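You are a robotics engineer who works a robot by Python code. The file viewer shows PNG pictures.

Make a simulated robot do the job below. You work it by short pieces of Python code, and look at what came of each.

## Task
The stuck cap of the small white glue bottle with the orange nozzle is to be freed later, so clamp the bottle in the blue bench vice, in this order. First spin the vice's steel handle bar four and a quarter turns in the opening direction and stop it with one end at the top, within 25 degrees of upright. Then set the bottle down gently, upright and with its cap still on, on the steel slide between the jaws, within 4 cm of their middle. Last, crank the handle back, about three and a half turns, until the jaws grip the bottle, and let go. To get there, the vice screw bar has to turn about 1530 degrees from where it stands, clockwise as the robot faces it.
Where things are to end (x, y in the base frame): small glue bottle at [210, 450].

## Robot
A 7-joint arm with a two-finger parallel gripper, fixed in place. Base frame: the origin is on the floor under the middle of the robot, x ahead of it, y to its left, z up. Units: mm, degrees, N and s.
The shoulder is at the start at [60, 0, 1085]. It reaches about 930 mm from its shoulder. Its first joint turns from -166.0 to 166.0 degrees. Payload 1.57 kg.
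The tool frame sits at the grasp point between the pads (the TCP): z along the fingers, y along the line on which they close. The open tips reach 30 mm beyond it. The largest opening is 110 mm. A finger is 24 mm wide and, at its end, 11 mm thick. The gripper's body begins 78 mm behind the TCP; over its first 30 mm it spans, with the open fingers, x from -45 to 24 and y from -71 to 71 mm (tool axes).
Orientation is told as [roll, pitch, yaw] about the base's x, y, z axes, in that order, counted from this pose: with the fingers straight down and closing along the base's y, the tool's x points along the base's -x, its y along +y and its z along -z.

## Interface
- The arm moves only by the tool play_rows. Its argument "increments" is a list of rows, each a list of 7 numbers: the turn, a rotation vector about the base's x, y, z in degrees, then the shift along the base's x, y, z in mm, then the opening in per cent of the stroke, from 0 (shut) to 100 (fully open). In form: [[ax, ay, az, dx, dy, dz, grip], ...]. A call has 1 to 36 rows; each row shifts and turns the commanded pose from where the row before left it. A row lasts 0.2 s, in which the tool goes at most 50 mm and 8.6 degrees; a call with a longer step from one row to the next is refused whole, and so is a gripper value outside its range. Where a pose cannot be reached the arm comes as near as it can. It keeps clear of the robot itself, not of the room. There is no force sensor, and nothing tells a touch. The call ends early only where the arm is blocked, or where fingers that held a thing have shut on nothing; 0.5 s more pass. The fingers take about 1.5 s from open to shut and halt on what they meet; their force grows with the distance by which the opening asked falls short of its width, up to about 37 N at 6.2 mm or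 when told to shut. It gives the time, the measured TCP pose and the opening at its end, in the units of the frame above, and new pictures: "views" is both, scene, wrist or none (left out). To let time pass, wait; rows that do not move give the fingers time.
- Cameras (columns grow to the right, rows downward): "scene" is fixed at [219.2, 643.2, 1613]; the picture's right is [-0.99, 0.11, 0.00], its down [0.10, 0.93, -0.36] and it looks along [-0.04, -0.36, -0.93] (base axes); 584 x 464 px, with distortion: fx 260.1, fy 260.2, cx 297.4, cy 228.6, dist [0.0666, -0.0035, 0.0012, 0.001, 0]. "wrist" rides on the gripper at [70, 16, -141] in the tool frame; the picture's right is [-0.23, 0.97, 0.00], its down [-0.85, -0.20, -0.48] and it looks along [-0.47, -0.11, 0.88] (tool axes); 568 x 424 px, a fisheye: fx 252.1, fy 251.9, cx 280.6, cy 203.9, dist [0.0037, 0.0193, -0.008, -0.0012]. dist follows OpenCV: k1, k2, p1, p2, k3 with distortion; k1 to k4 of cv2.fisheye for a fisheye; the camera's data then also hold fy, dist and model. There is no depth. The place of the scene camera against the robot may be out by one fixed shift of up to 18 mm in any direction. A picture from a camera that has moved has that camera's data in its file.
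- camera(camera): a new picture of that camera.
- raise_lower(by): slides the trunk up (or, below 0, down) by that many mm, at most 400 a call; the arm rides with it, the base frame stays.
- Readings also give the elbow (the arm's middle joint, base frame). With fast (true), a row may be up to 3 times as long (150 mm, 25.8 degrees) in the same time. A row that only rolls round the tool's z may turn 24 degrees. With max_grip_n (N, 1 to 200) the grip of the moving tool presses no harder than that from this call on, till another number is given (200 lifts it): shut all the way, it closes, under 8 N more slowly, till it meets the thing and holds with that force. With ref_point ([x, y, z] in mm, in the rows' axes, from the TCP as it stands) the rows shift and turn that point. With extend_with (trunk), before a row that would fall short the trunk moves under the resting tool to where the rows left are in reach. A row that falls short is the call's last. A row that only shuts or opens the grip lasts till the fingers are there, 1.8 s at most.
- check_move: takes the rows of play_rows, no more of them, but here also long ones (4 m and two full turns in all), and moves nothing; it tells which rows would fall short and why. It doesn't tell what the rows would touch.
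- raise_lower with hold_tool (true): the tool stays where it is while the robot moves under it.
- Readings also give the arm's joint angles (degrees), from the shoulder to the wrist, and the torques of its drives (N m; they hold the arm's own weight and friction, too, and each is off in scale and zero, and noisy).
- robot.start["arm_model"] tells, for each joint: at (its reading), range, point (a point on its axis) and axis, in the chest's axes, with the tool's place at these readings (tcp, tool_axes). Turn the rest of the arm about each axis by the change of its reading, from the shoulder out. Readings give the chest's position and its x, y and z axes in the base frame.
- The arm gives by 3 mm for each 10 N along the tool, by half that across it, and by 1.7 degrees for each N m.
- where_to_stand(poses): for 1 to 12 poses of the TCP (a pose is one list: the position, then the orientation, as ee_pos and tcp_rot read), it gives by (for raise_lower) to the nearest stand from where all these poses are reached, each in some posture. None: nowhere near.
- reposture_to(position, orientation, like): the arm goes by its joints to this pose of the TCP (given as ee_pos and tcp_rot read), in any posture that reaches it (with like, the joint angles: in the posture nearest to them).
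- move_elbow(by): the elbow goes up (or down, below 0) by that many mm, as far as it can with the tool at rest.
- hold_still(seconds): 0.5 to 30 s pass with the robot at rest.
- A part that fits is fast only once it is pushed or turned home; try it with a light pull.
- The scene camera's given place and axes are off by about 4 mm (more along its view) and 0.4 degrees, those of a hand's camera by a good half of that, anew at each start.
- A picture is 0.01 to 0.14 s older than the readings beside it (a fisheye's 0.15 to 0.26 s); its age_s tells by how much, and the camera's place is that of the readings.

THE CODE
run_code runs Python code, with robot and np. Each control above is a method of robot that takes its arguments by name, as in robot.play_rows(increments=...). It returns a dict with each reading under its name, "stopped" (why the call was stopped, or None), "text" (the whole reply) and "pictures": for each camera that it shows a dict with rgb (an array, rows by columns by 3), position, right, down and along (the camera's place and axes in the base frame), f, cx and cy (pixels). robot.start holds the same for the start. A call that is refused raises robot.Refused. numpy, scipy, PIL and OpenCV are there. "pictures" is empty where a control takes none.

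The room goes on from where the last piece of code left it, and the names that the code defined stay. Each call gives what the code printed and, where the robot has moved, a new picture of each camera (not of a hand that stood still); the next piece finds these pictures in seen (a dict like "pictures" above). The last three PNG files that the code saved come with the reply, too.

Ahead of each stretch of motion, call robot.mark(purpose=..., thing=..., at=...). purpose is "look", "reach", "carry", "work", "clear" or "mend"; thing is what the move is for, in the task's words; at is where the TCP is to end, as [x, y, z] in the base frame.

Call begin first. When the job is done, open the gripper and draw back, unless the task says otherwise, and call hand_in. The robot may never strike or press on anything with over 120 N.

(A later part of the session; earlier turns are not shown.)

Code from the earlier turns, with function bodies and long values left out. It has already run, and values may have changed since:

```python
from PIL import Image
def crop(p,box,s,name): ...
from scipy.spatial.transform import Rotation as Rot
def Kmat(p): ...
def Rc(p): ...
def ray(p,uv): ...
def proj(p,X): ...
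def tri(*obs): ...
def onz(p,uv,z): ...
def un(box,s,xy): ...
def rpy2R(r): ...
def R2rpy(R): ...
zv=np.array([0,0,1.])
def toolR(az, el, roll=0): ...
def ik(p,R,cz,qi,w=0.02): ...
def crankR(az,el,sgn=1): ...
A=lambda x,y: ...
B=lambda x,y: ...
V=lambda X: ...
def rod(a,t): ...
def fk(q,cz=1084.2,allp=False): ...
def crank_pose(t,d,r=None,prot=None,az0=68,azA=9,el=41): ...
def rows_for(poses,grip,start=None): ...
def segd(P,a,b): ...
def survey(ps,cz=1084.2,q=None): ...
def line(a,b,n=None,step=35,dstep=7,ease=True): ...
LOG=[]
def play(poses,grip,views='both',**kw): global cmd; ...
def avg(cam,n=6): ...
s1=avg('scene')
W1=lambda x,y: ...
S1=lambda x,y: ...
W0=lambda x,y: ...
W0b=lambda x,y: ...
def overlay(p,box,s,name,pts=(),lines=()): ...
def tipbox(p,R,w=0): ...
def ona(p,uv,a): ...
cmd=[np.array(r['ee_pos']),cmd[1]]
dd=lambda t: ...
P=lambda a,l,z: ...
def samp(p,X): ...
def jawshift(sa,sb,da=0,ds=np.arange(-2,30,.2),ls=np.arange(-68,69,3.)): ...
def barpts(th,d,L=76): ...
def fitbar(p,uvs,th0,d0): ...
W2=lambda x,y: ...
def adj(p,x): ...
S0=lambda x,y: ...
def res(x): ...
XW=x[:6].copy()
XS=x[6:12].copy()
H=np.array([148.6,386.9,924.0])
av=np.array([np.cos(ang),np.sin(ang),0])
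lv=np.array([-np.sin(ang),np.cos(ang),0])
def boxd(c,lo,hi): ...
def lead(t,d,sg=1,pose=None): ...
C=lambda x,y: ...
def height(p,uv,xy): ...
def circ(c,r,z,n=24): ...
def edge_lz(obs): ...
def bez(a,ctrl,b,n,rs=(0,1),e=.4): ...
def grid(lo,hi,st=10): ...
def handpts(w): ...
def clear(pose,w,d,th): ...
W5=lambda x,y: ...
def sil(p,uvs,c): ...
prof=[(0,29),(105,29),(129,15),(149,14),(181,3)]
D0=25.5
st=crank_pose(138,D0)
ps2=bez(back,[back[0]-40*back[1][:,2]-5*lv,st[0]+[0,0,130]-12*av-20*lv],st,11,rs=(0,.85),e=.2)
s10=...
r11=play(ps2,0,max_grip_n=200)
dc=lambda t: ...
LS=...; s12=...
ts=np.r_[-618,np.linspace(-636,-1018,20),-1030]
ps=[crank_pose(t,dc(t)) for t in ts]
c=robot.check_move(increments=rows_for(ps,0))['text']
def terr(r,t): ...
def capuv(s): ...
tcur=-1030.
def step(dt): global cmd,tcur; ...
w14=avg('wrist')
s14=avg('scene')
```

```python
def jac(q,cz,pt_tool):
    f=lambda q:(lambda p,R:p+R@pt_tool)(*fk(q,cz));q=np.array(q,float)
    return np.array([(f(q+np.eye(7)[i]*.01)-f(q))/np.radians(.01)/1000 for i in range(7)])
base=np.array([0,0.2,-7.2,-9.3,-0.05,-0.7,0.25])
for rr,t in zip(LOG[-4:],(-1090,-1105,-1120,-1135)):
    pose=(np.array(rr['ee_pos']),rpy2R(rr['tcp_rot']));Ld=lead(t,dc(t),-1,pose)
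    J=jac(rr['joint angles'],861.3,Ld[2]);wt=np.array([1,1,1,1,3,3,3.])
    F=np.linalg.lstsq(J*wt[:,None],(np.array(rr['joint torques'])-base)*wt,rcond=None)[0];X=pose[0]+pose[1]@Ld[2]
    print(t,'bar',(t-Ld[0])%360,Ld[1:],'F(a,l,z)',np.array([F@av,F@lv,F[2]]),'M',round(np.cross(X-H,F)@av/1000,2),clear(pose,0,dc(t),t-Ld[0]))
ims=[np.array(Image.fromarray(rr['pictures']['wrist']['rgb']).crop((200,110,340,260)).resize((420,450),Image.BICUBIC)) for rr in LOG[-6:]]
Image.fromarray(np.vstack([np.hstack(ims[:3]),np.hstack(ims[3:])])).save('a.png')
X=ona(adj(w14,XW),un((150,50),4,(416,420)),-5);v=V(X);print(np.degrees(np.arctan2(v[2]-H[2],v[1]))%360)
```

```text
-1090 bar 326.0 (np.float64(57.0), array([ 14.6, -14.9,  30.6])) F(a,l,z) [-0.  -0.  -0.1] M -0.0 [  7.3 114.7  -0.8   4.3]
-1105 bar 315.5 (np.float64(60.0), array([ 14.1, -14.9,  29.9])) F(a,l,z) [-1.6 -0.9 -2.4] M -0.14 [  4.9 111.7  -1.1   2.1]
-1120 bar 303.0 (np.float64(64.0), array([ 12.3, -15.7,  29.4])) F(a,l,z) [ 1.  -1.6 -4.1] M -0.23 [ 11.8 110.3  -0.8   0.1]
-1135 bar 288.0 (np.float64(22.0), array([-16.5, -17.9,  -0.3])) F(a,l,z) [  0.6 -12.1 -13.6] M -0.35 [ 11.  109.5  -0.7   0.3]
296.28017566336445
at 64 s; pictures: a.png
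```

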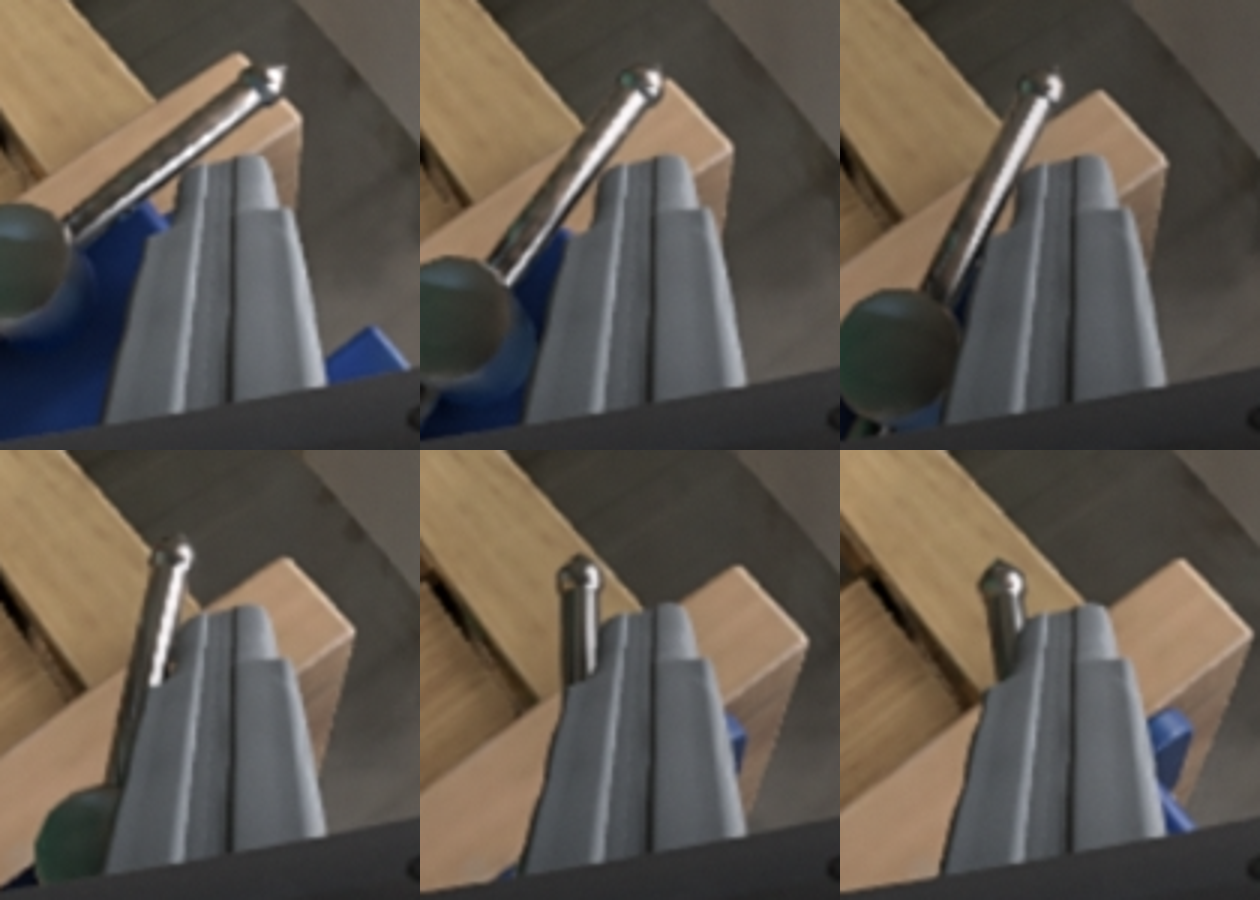

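```python
pix=[(262,82),(641-420,83),(1040-840,92),(172,555-450),(580-420,580-450),(1001-840,585-450)]
for rr,uv,t in zip(LOG[-6:],pix,range(-1060,-1140,-15)):
    v=V(ona(adj(rr['pictures']['wrist'],XW),un((200,110),3,uv),-dc(t)));th=np.degrees(np.arctan2(v[2]-H[2],v[1]))%360
    p,R=np.array(rr['ee_pos']),rpy2R(rr['tcp_rot']);s=np.arange(15,78.);c=(H-dc(t)*av+np.outer(s,np.cos(np.radians(th))*lv+np.sin(np.radians(th))*zv)-p)@R
    g1=boxd(c,[-12,-11,-3],[12,11,30])-4.8;g2=boxd(c,[-12,-16,-78],[12,16,-3])-4.8
    rim=np.array([H-(dc(t)+10)*av+14*(np.cos(k)*lv+np.sin(k)*zv) for k in np.linspace(0,6.28,60)])
    print(t%360,round(th,1),round(np.hypot(v[1],v[2]-H[2]),1),'tip',g1.min().round(1),s[g1.argmin()],'step',g2.min().round(1),s[g2.argmin()],'hub',boxd((rim-p)@R,[-12,-16,-78],[12,16,30]).min().round(1))
```

```text
20 354.4 75.3 tip -1.4 47.0 step 23.7 26.0 hub 20.2
5 339.8 75.4 tip 0.9 53.0 step 19.1 26.0 hub 18.2
350 326.9 74.6 tip -1.0 57.0 step 12.6 23.0 hub 9.9
335 313.0 75.5 tip 2.1 60.0 step 7.4 20.0 hub 3.2
320 302.8 74.0 tip 0.2 64.0 step 0.8 24.0 hub 3.4
305 296.1 72.5 tip -0.7 28.0 step 0.5 23.0 hub 3.1
at 64 s; pictures: none, as the robot has not moved
```

```python
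def step(dt,r_=63):
    global tcur,cmd
    tcur-=dt;pp=crank_pose(tcur,dc(tcur),r=r_,prot=8.5)
    r=robot.play_rows(increments=rows_for(line(cmd,pp,n=2),0),views='wrist');cmd=list(pp);LOG.append(r)
    J=jac(r['joint angles'],861.3,np.array([-12,-11,5.]));wt=np.array([1,1,1,1,3,3,3.])
    F=np.linalg.lstsq(J*wt[:,None],(np.array(r['joint torques'])-base)*wt,rcond=None)[0];X=np.array(r['ee_pos'])+rpy2R(r['tcp_rot'])@[-12,-11,5.]
    e=terr(r,tcur);print(tcur,e,r['joint torques'],r['stopped'],'F',np.array([F@av,F@lv,F[2]]),'M',round(np.cross(X-H,F)@av/1000,2));return r,e,F
robot.mark(purpose='work',thing="vice's steel handle bar",at=[float(x) for x in crank_pose(-1142,dc(-1142),r=63)[0]])
r,e,F=step(7)
w15=avg('wrist');s15=avg('scene');print(jawshift(s1,s15,ls=LS),capuv(s15))
overlay(adj(w15,XW),(150,50,400,300),4,'a.png',pts=[barpts(k,5,74)[0] for k in (296,290,280,270)]);crop(s15,(250,190,340,290),10,'b.png')
```

```text
-1142.0 [ 10.  -10.2  -1.4] [3.28, 9.14, 5.59, 8.56, 2.35, 5.23, 0.59] None F [ -0.1 -12.  -25.3] M -0.76
(np.float64(5.399999999999999), np.float64(0.8145560134628756)) [  96.9    1.  1080. ]
at 65 s; pictures: scene, wrist, a.png, b.png
```

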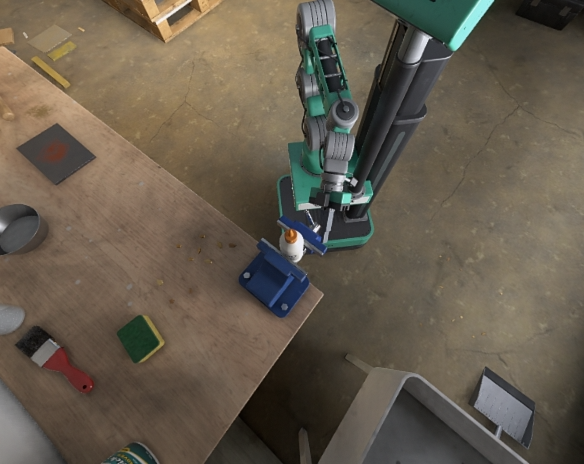

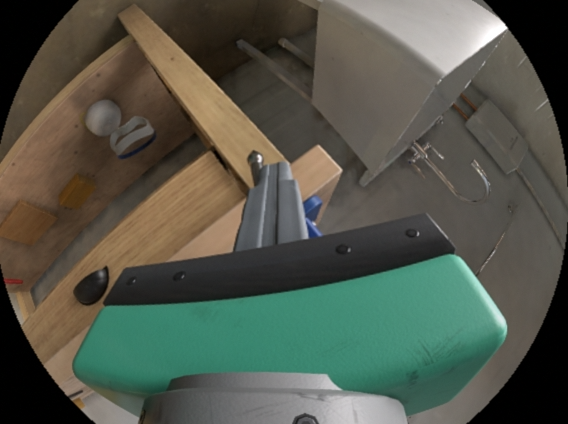

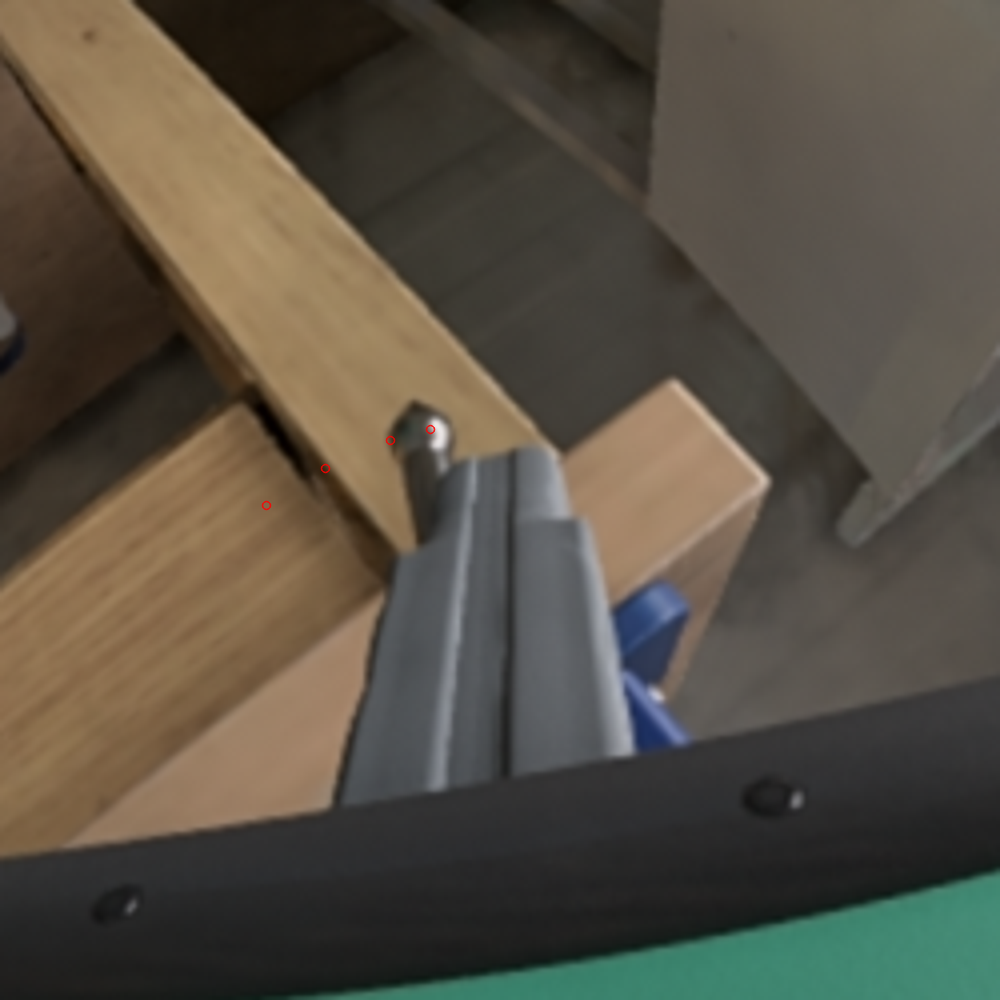

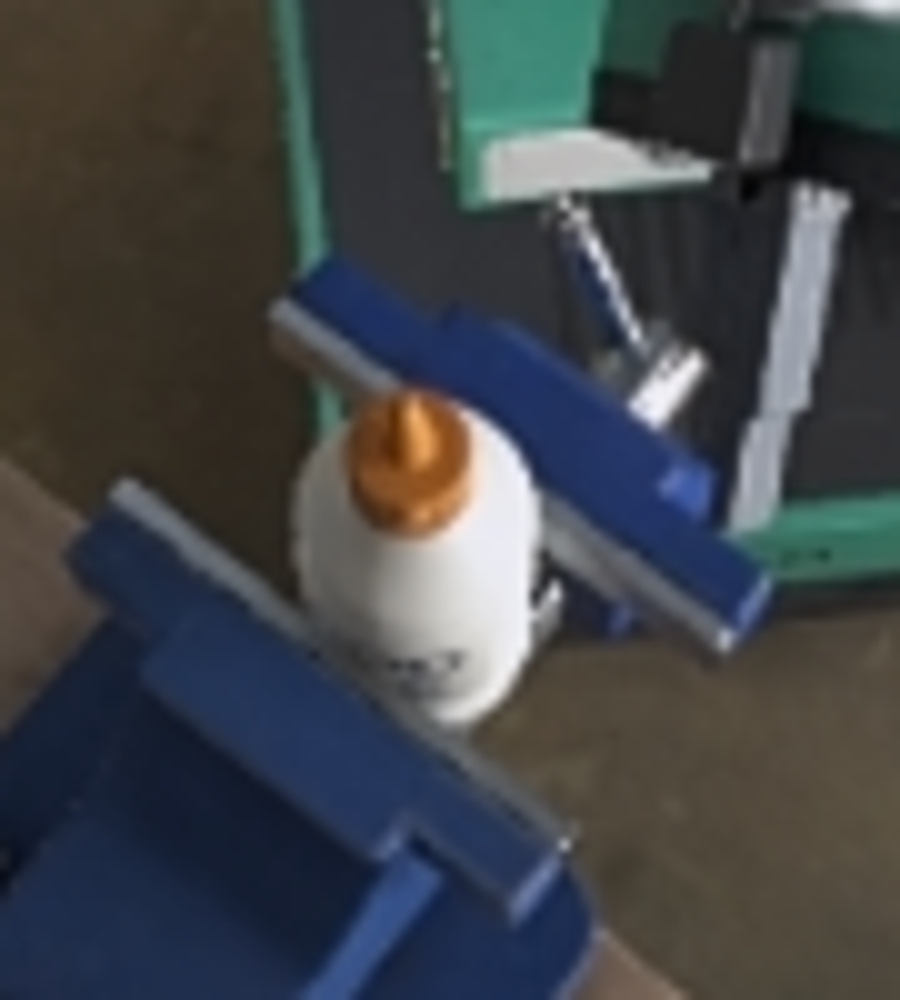

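```python
off=crank_pose(-1120,5,r=58,prot=0)
end=(P(-55,0,1105),crankR(70,42))
ps=[crank_pose(-1130,5,r=57,prot=7),off]+bez(off,[off[0]-40*av+25*zv+8*lv,P(-60,25,1010)],end,9,e=.4)
gr=[0]*6+[100]*5
mn=[]
for pp,g in zip(ps,gr):
    cl=clear(pp,g*1.1,5,294.5);mn.append(cl.min());print(V(pp[0]),cl)
c=robot.check_move(increments=rows_for(ps,gr))['text'];print(c)
if c.startswith('every') and min(mn[1:])>3:
    robot.mark(purpose='clear',thing="vice's steel handle bar",at=[float(x) for x in end[0]])
    r16=play(ps,gr)
    w16=avg('wrist');s16=avg('scene');print(jawshift(s1,s16,ls=LS),capuv(s16))
    bb=P(98,0,938);print(bb)
    overlay(adj(w16,XW),(130,0,380,250),4,'a.png',pts=barpts(294.5,5,75),lines=[circ(bb,r,bb[2]+h) for h,r in prof]);crop(s16,(250,190,340,290),10,'b.png')
```

```text
[-18.9  29.3 891.7] [ 18.4 110.5  -1.6   4.3]
[-25.7  36.8 898.1] [ 21.2 117.4   8.1   6.7]
[-38.5  38.5 910.1] [ 24.5 131.4  16.7  14.5]
[-48.8  37.7 930.3] [ 32.6 145.7  26.7  19.9]
[-54.9  34.3 955.7] [ 38.8 160.1  35.7  19.7]
[-57.8  29.1 983.7] [ 44.6 175.5  42.8  32.4]
[ -58.5   23.  1012.3] [ 44.7 176.4  16.   32.9]
[ -58.    16.4 1040.2] [ 51.7 193.3  17.6  55.5]
[ -57.    10.1 1065.8] [ 56.6 210.6  34.2  79.7]
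[ -55.9    4.5 1087.9] [ 69.1 226.6  51.  101.5]
[ -55.   -0. 1105.] [ 81.8 239.6  64.9 118.8]
would fall short: row 11 (row 11: the arm would meet the robot's body; short by 4.0 mm and 0.0 degrees; the last pose is in reach with the trunk moved by 50.0 mm; with extend_with the robot looks for a place from which the rows are in reach)
at 65 s; pictures: scene, wrist
```

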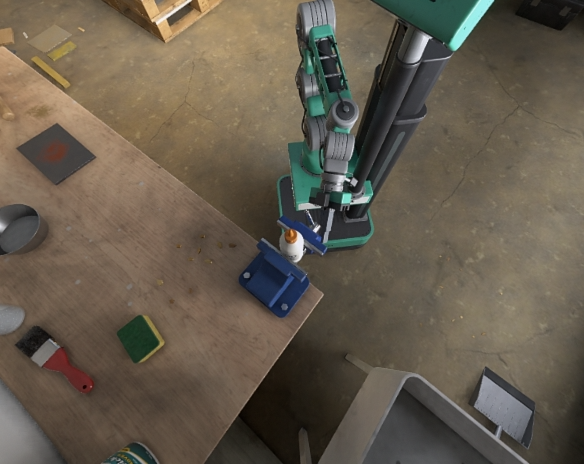

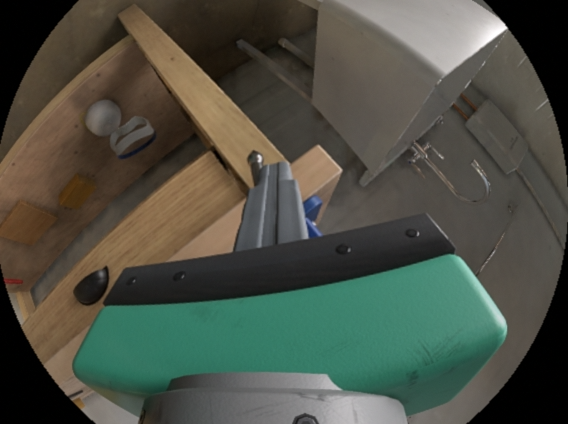

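```python
end=(P(-52,-15,1110),Rot.from_euler('z',4,degrees=True).as_matrix()@crankR(70,45))
ps=[crank_pose(-1130,5,r=57,prot=7),off]+bez(off,[off[0]-40*av+25*zv+8*lv,P(-60,25,1010)],end,9,e=.4)
gr=[0]*7+[100]*4
mn=[clear(pp,g*1.1,5,294.5).min() for pp,g in zip(ps,gr)];print(np.array(mn))
c=robot.check_move(increments=rows_for(ps,gr))['text'];print(c)
if c.startswith('every') and min(mn[1:])>3:
    robot.mark(purpose='clear',thing="vice's steel handle bar",at=[float(x) for x in end[0]])
    r16=play(ps,gr)
    w16=avg('wrist');s16=avg('scene');print(jawshift(s1,s16,ls=LS),capuv(s16))
    bb=P(98,0,938);print(bb)
    overlay(adj(w16,XW),(130,0,380,250),4,'a.png',pts=barpts(294.5,5,75),lines=[circ(bb,r,bb[2]+h) for h,r in prof]);crop(s16,(250,190,340,290),10,'b.png')
```

```text
[-1.6  6.7 14.7 20.  19.2 33.9 46.1 18.5 38.8 56.9 72.8]
would fall short: row 11 (row 11: the arm would meet the robot's body; short by 13.0 mm and 0.0 degrees; the last pose is in reach with the trunk moved by 50.0 mm; with extend_with the robot looks for a place from which the rows are in reach)
at 65 s; pictures: scene, wrist
```

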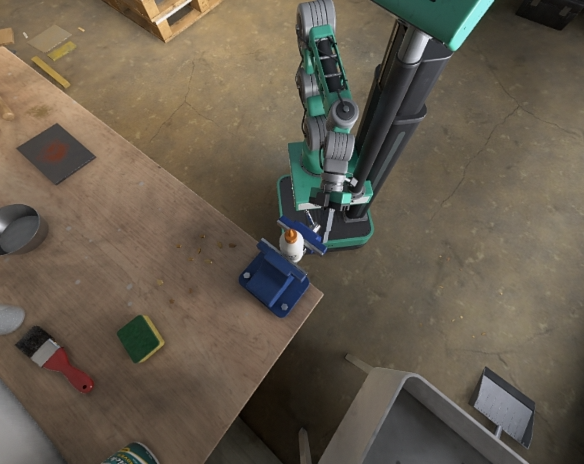

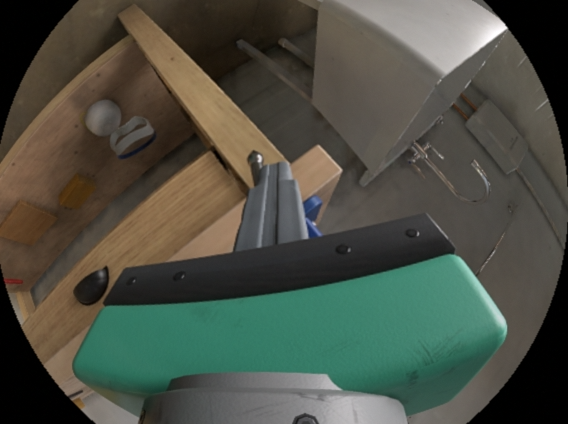

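```python
for a_,l_,z_,az,el in ((-60,-25,1095,68,37),(-60,-10,1090,70,37),(-60,0,1080,72,37)):
    end=(P(a_,l_,z_),Rot.from_euler('z',az-69,degrees=True).as_matrix()@crankR(69,el))
    ps=[crank_pose(-1130,5,r=57,prot=7),off]+bez(off,[off[0]-40*av+25*zv+8*lv,P(-62,25,1020)],end,9,e=.4)
    mn=[clear(pp,g*1.1,5,294.5).min() for pp,g in zip(ps,gr)];print(np.array(mn))
    c=robot.check_move(increments=rows_for(ps,gr))['text'];print(c)
    if c.startswith('every') and min(mn[1:])>3:
        robot.mark(purpose='clear',thing="vice's steel handle bar",at=[float(x) for x in end[0]])
        r16=play(ps,gr)
        w16=avg('wrist');s16=avg('scene');print(jawshift(s1,s16,ls=LS),capuv(s16))
        bb=P(98,0,938);print(bb)
        overlay(adj(w16,XW),(130,0,380,250),4,'a.png',pts=barpts(294.5,5,75),lines=[circ(bb,r,bb[2]+h) for h,r in prof]);crop(s16,(250,190,340,290),10,'b.png')
        break
```

```text
[-1.6  6.7 14.4 19.5 18.6 31.4 43.9 20.8 37.  52.5 65.9]
every row is in reach
clock: 68.2
ee_pos: [124.1, 325.6, 1093.9]
tcp_rot: [37.9, -40.3, 17.6]
width: 108.9
joint angles: [-123.0, -46.2, 10.3, 110.4, 66.8, 44.4, 18.0]
joint torques: [-0.74, 1.39, -4.96, -7.5, -0.48, -0.65, 0.25]
elbow: [155.3, -145.4, 1116.7]
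joints allow a turn about the tool's z of: [160.0, -190.0]
trunk travel left (down, up): [-268.0, 322.0]
chest position: [0.0, -0.5, 860.9]
chest axes: [[1.0, 0.0, 0.0001], [0.0, 1.0, 0.0], [-0.0001, 0.0, 1.0]]
stopped None err [-0.3 -1.  -1.1] [ 0.   0.1 -0.2]
(np.float64(5.399999999999999), np.float64(0.814995815788715)) [  96.9    1.  1080. ]
[217.3 456.8 938. ]
at 68 s; pictures: scene, wrist, a.png, b.png
```

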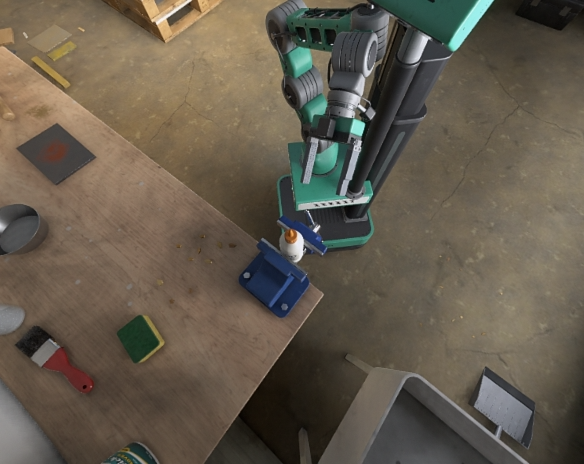

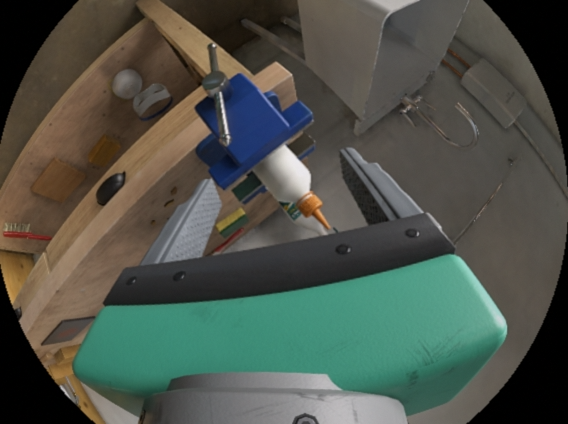

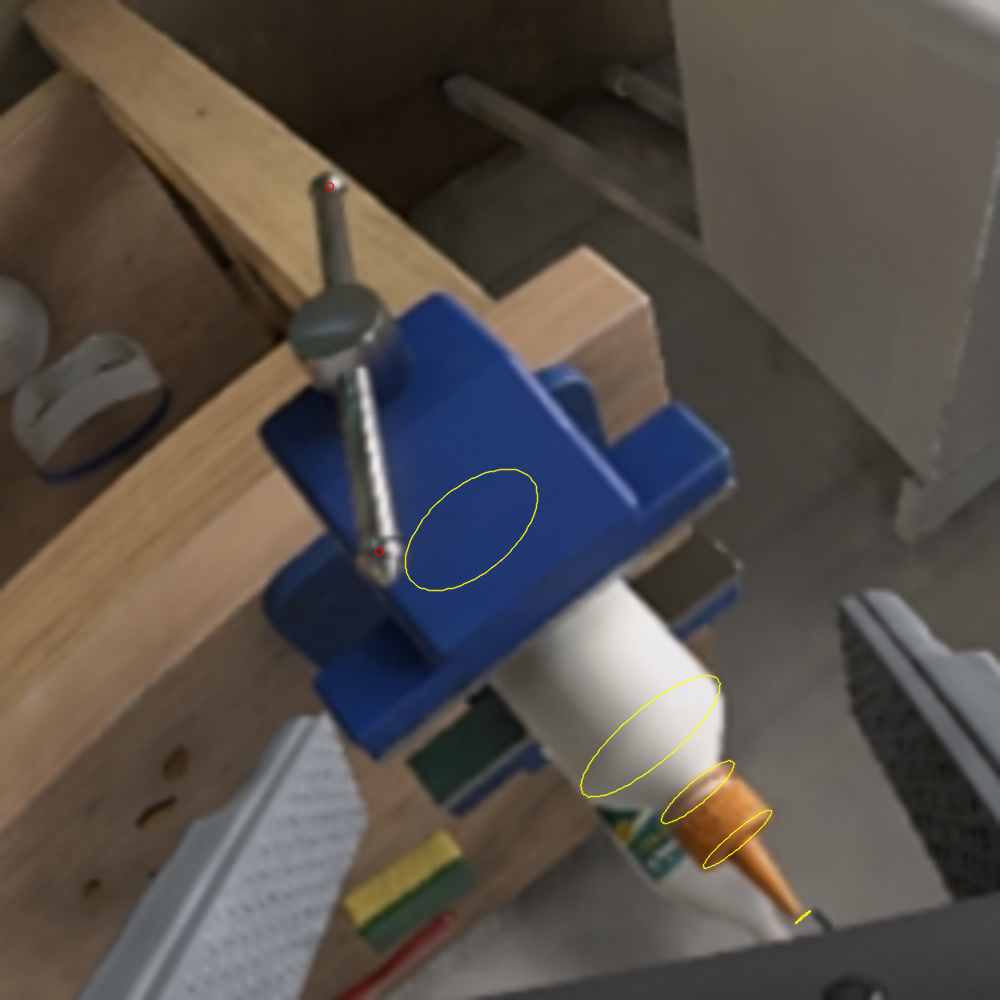

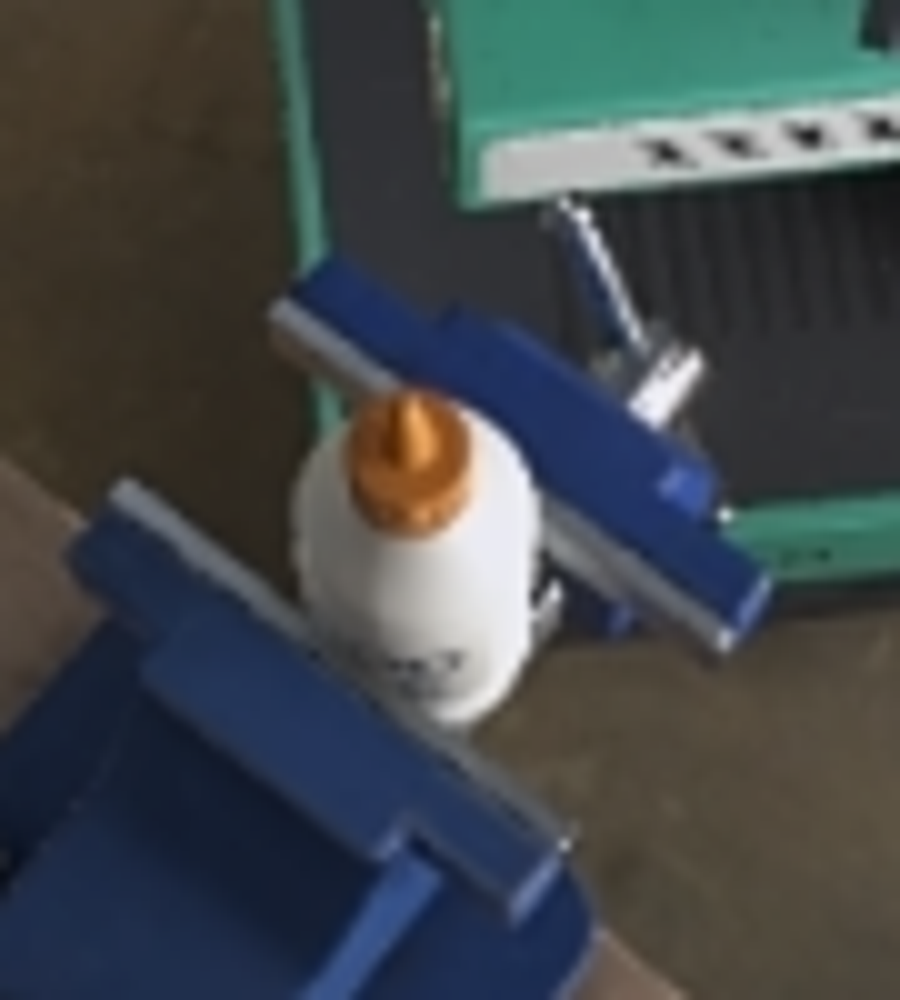

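Request:
hand_in()

```text
Handed in.
```

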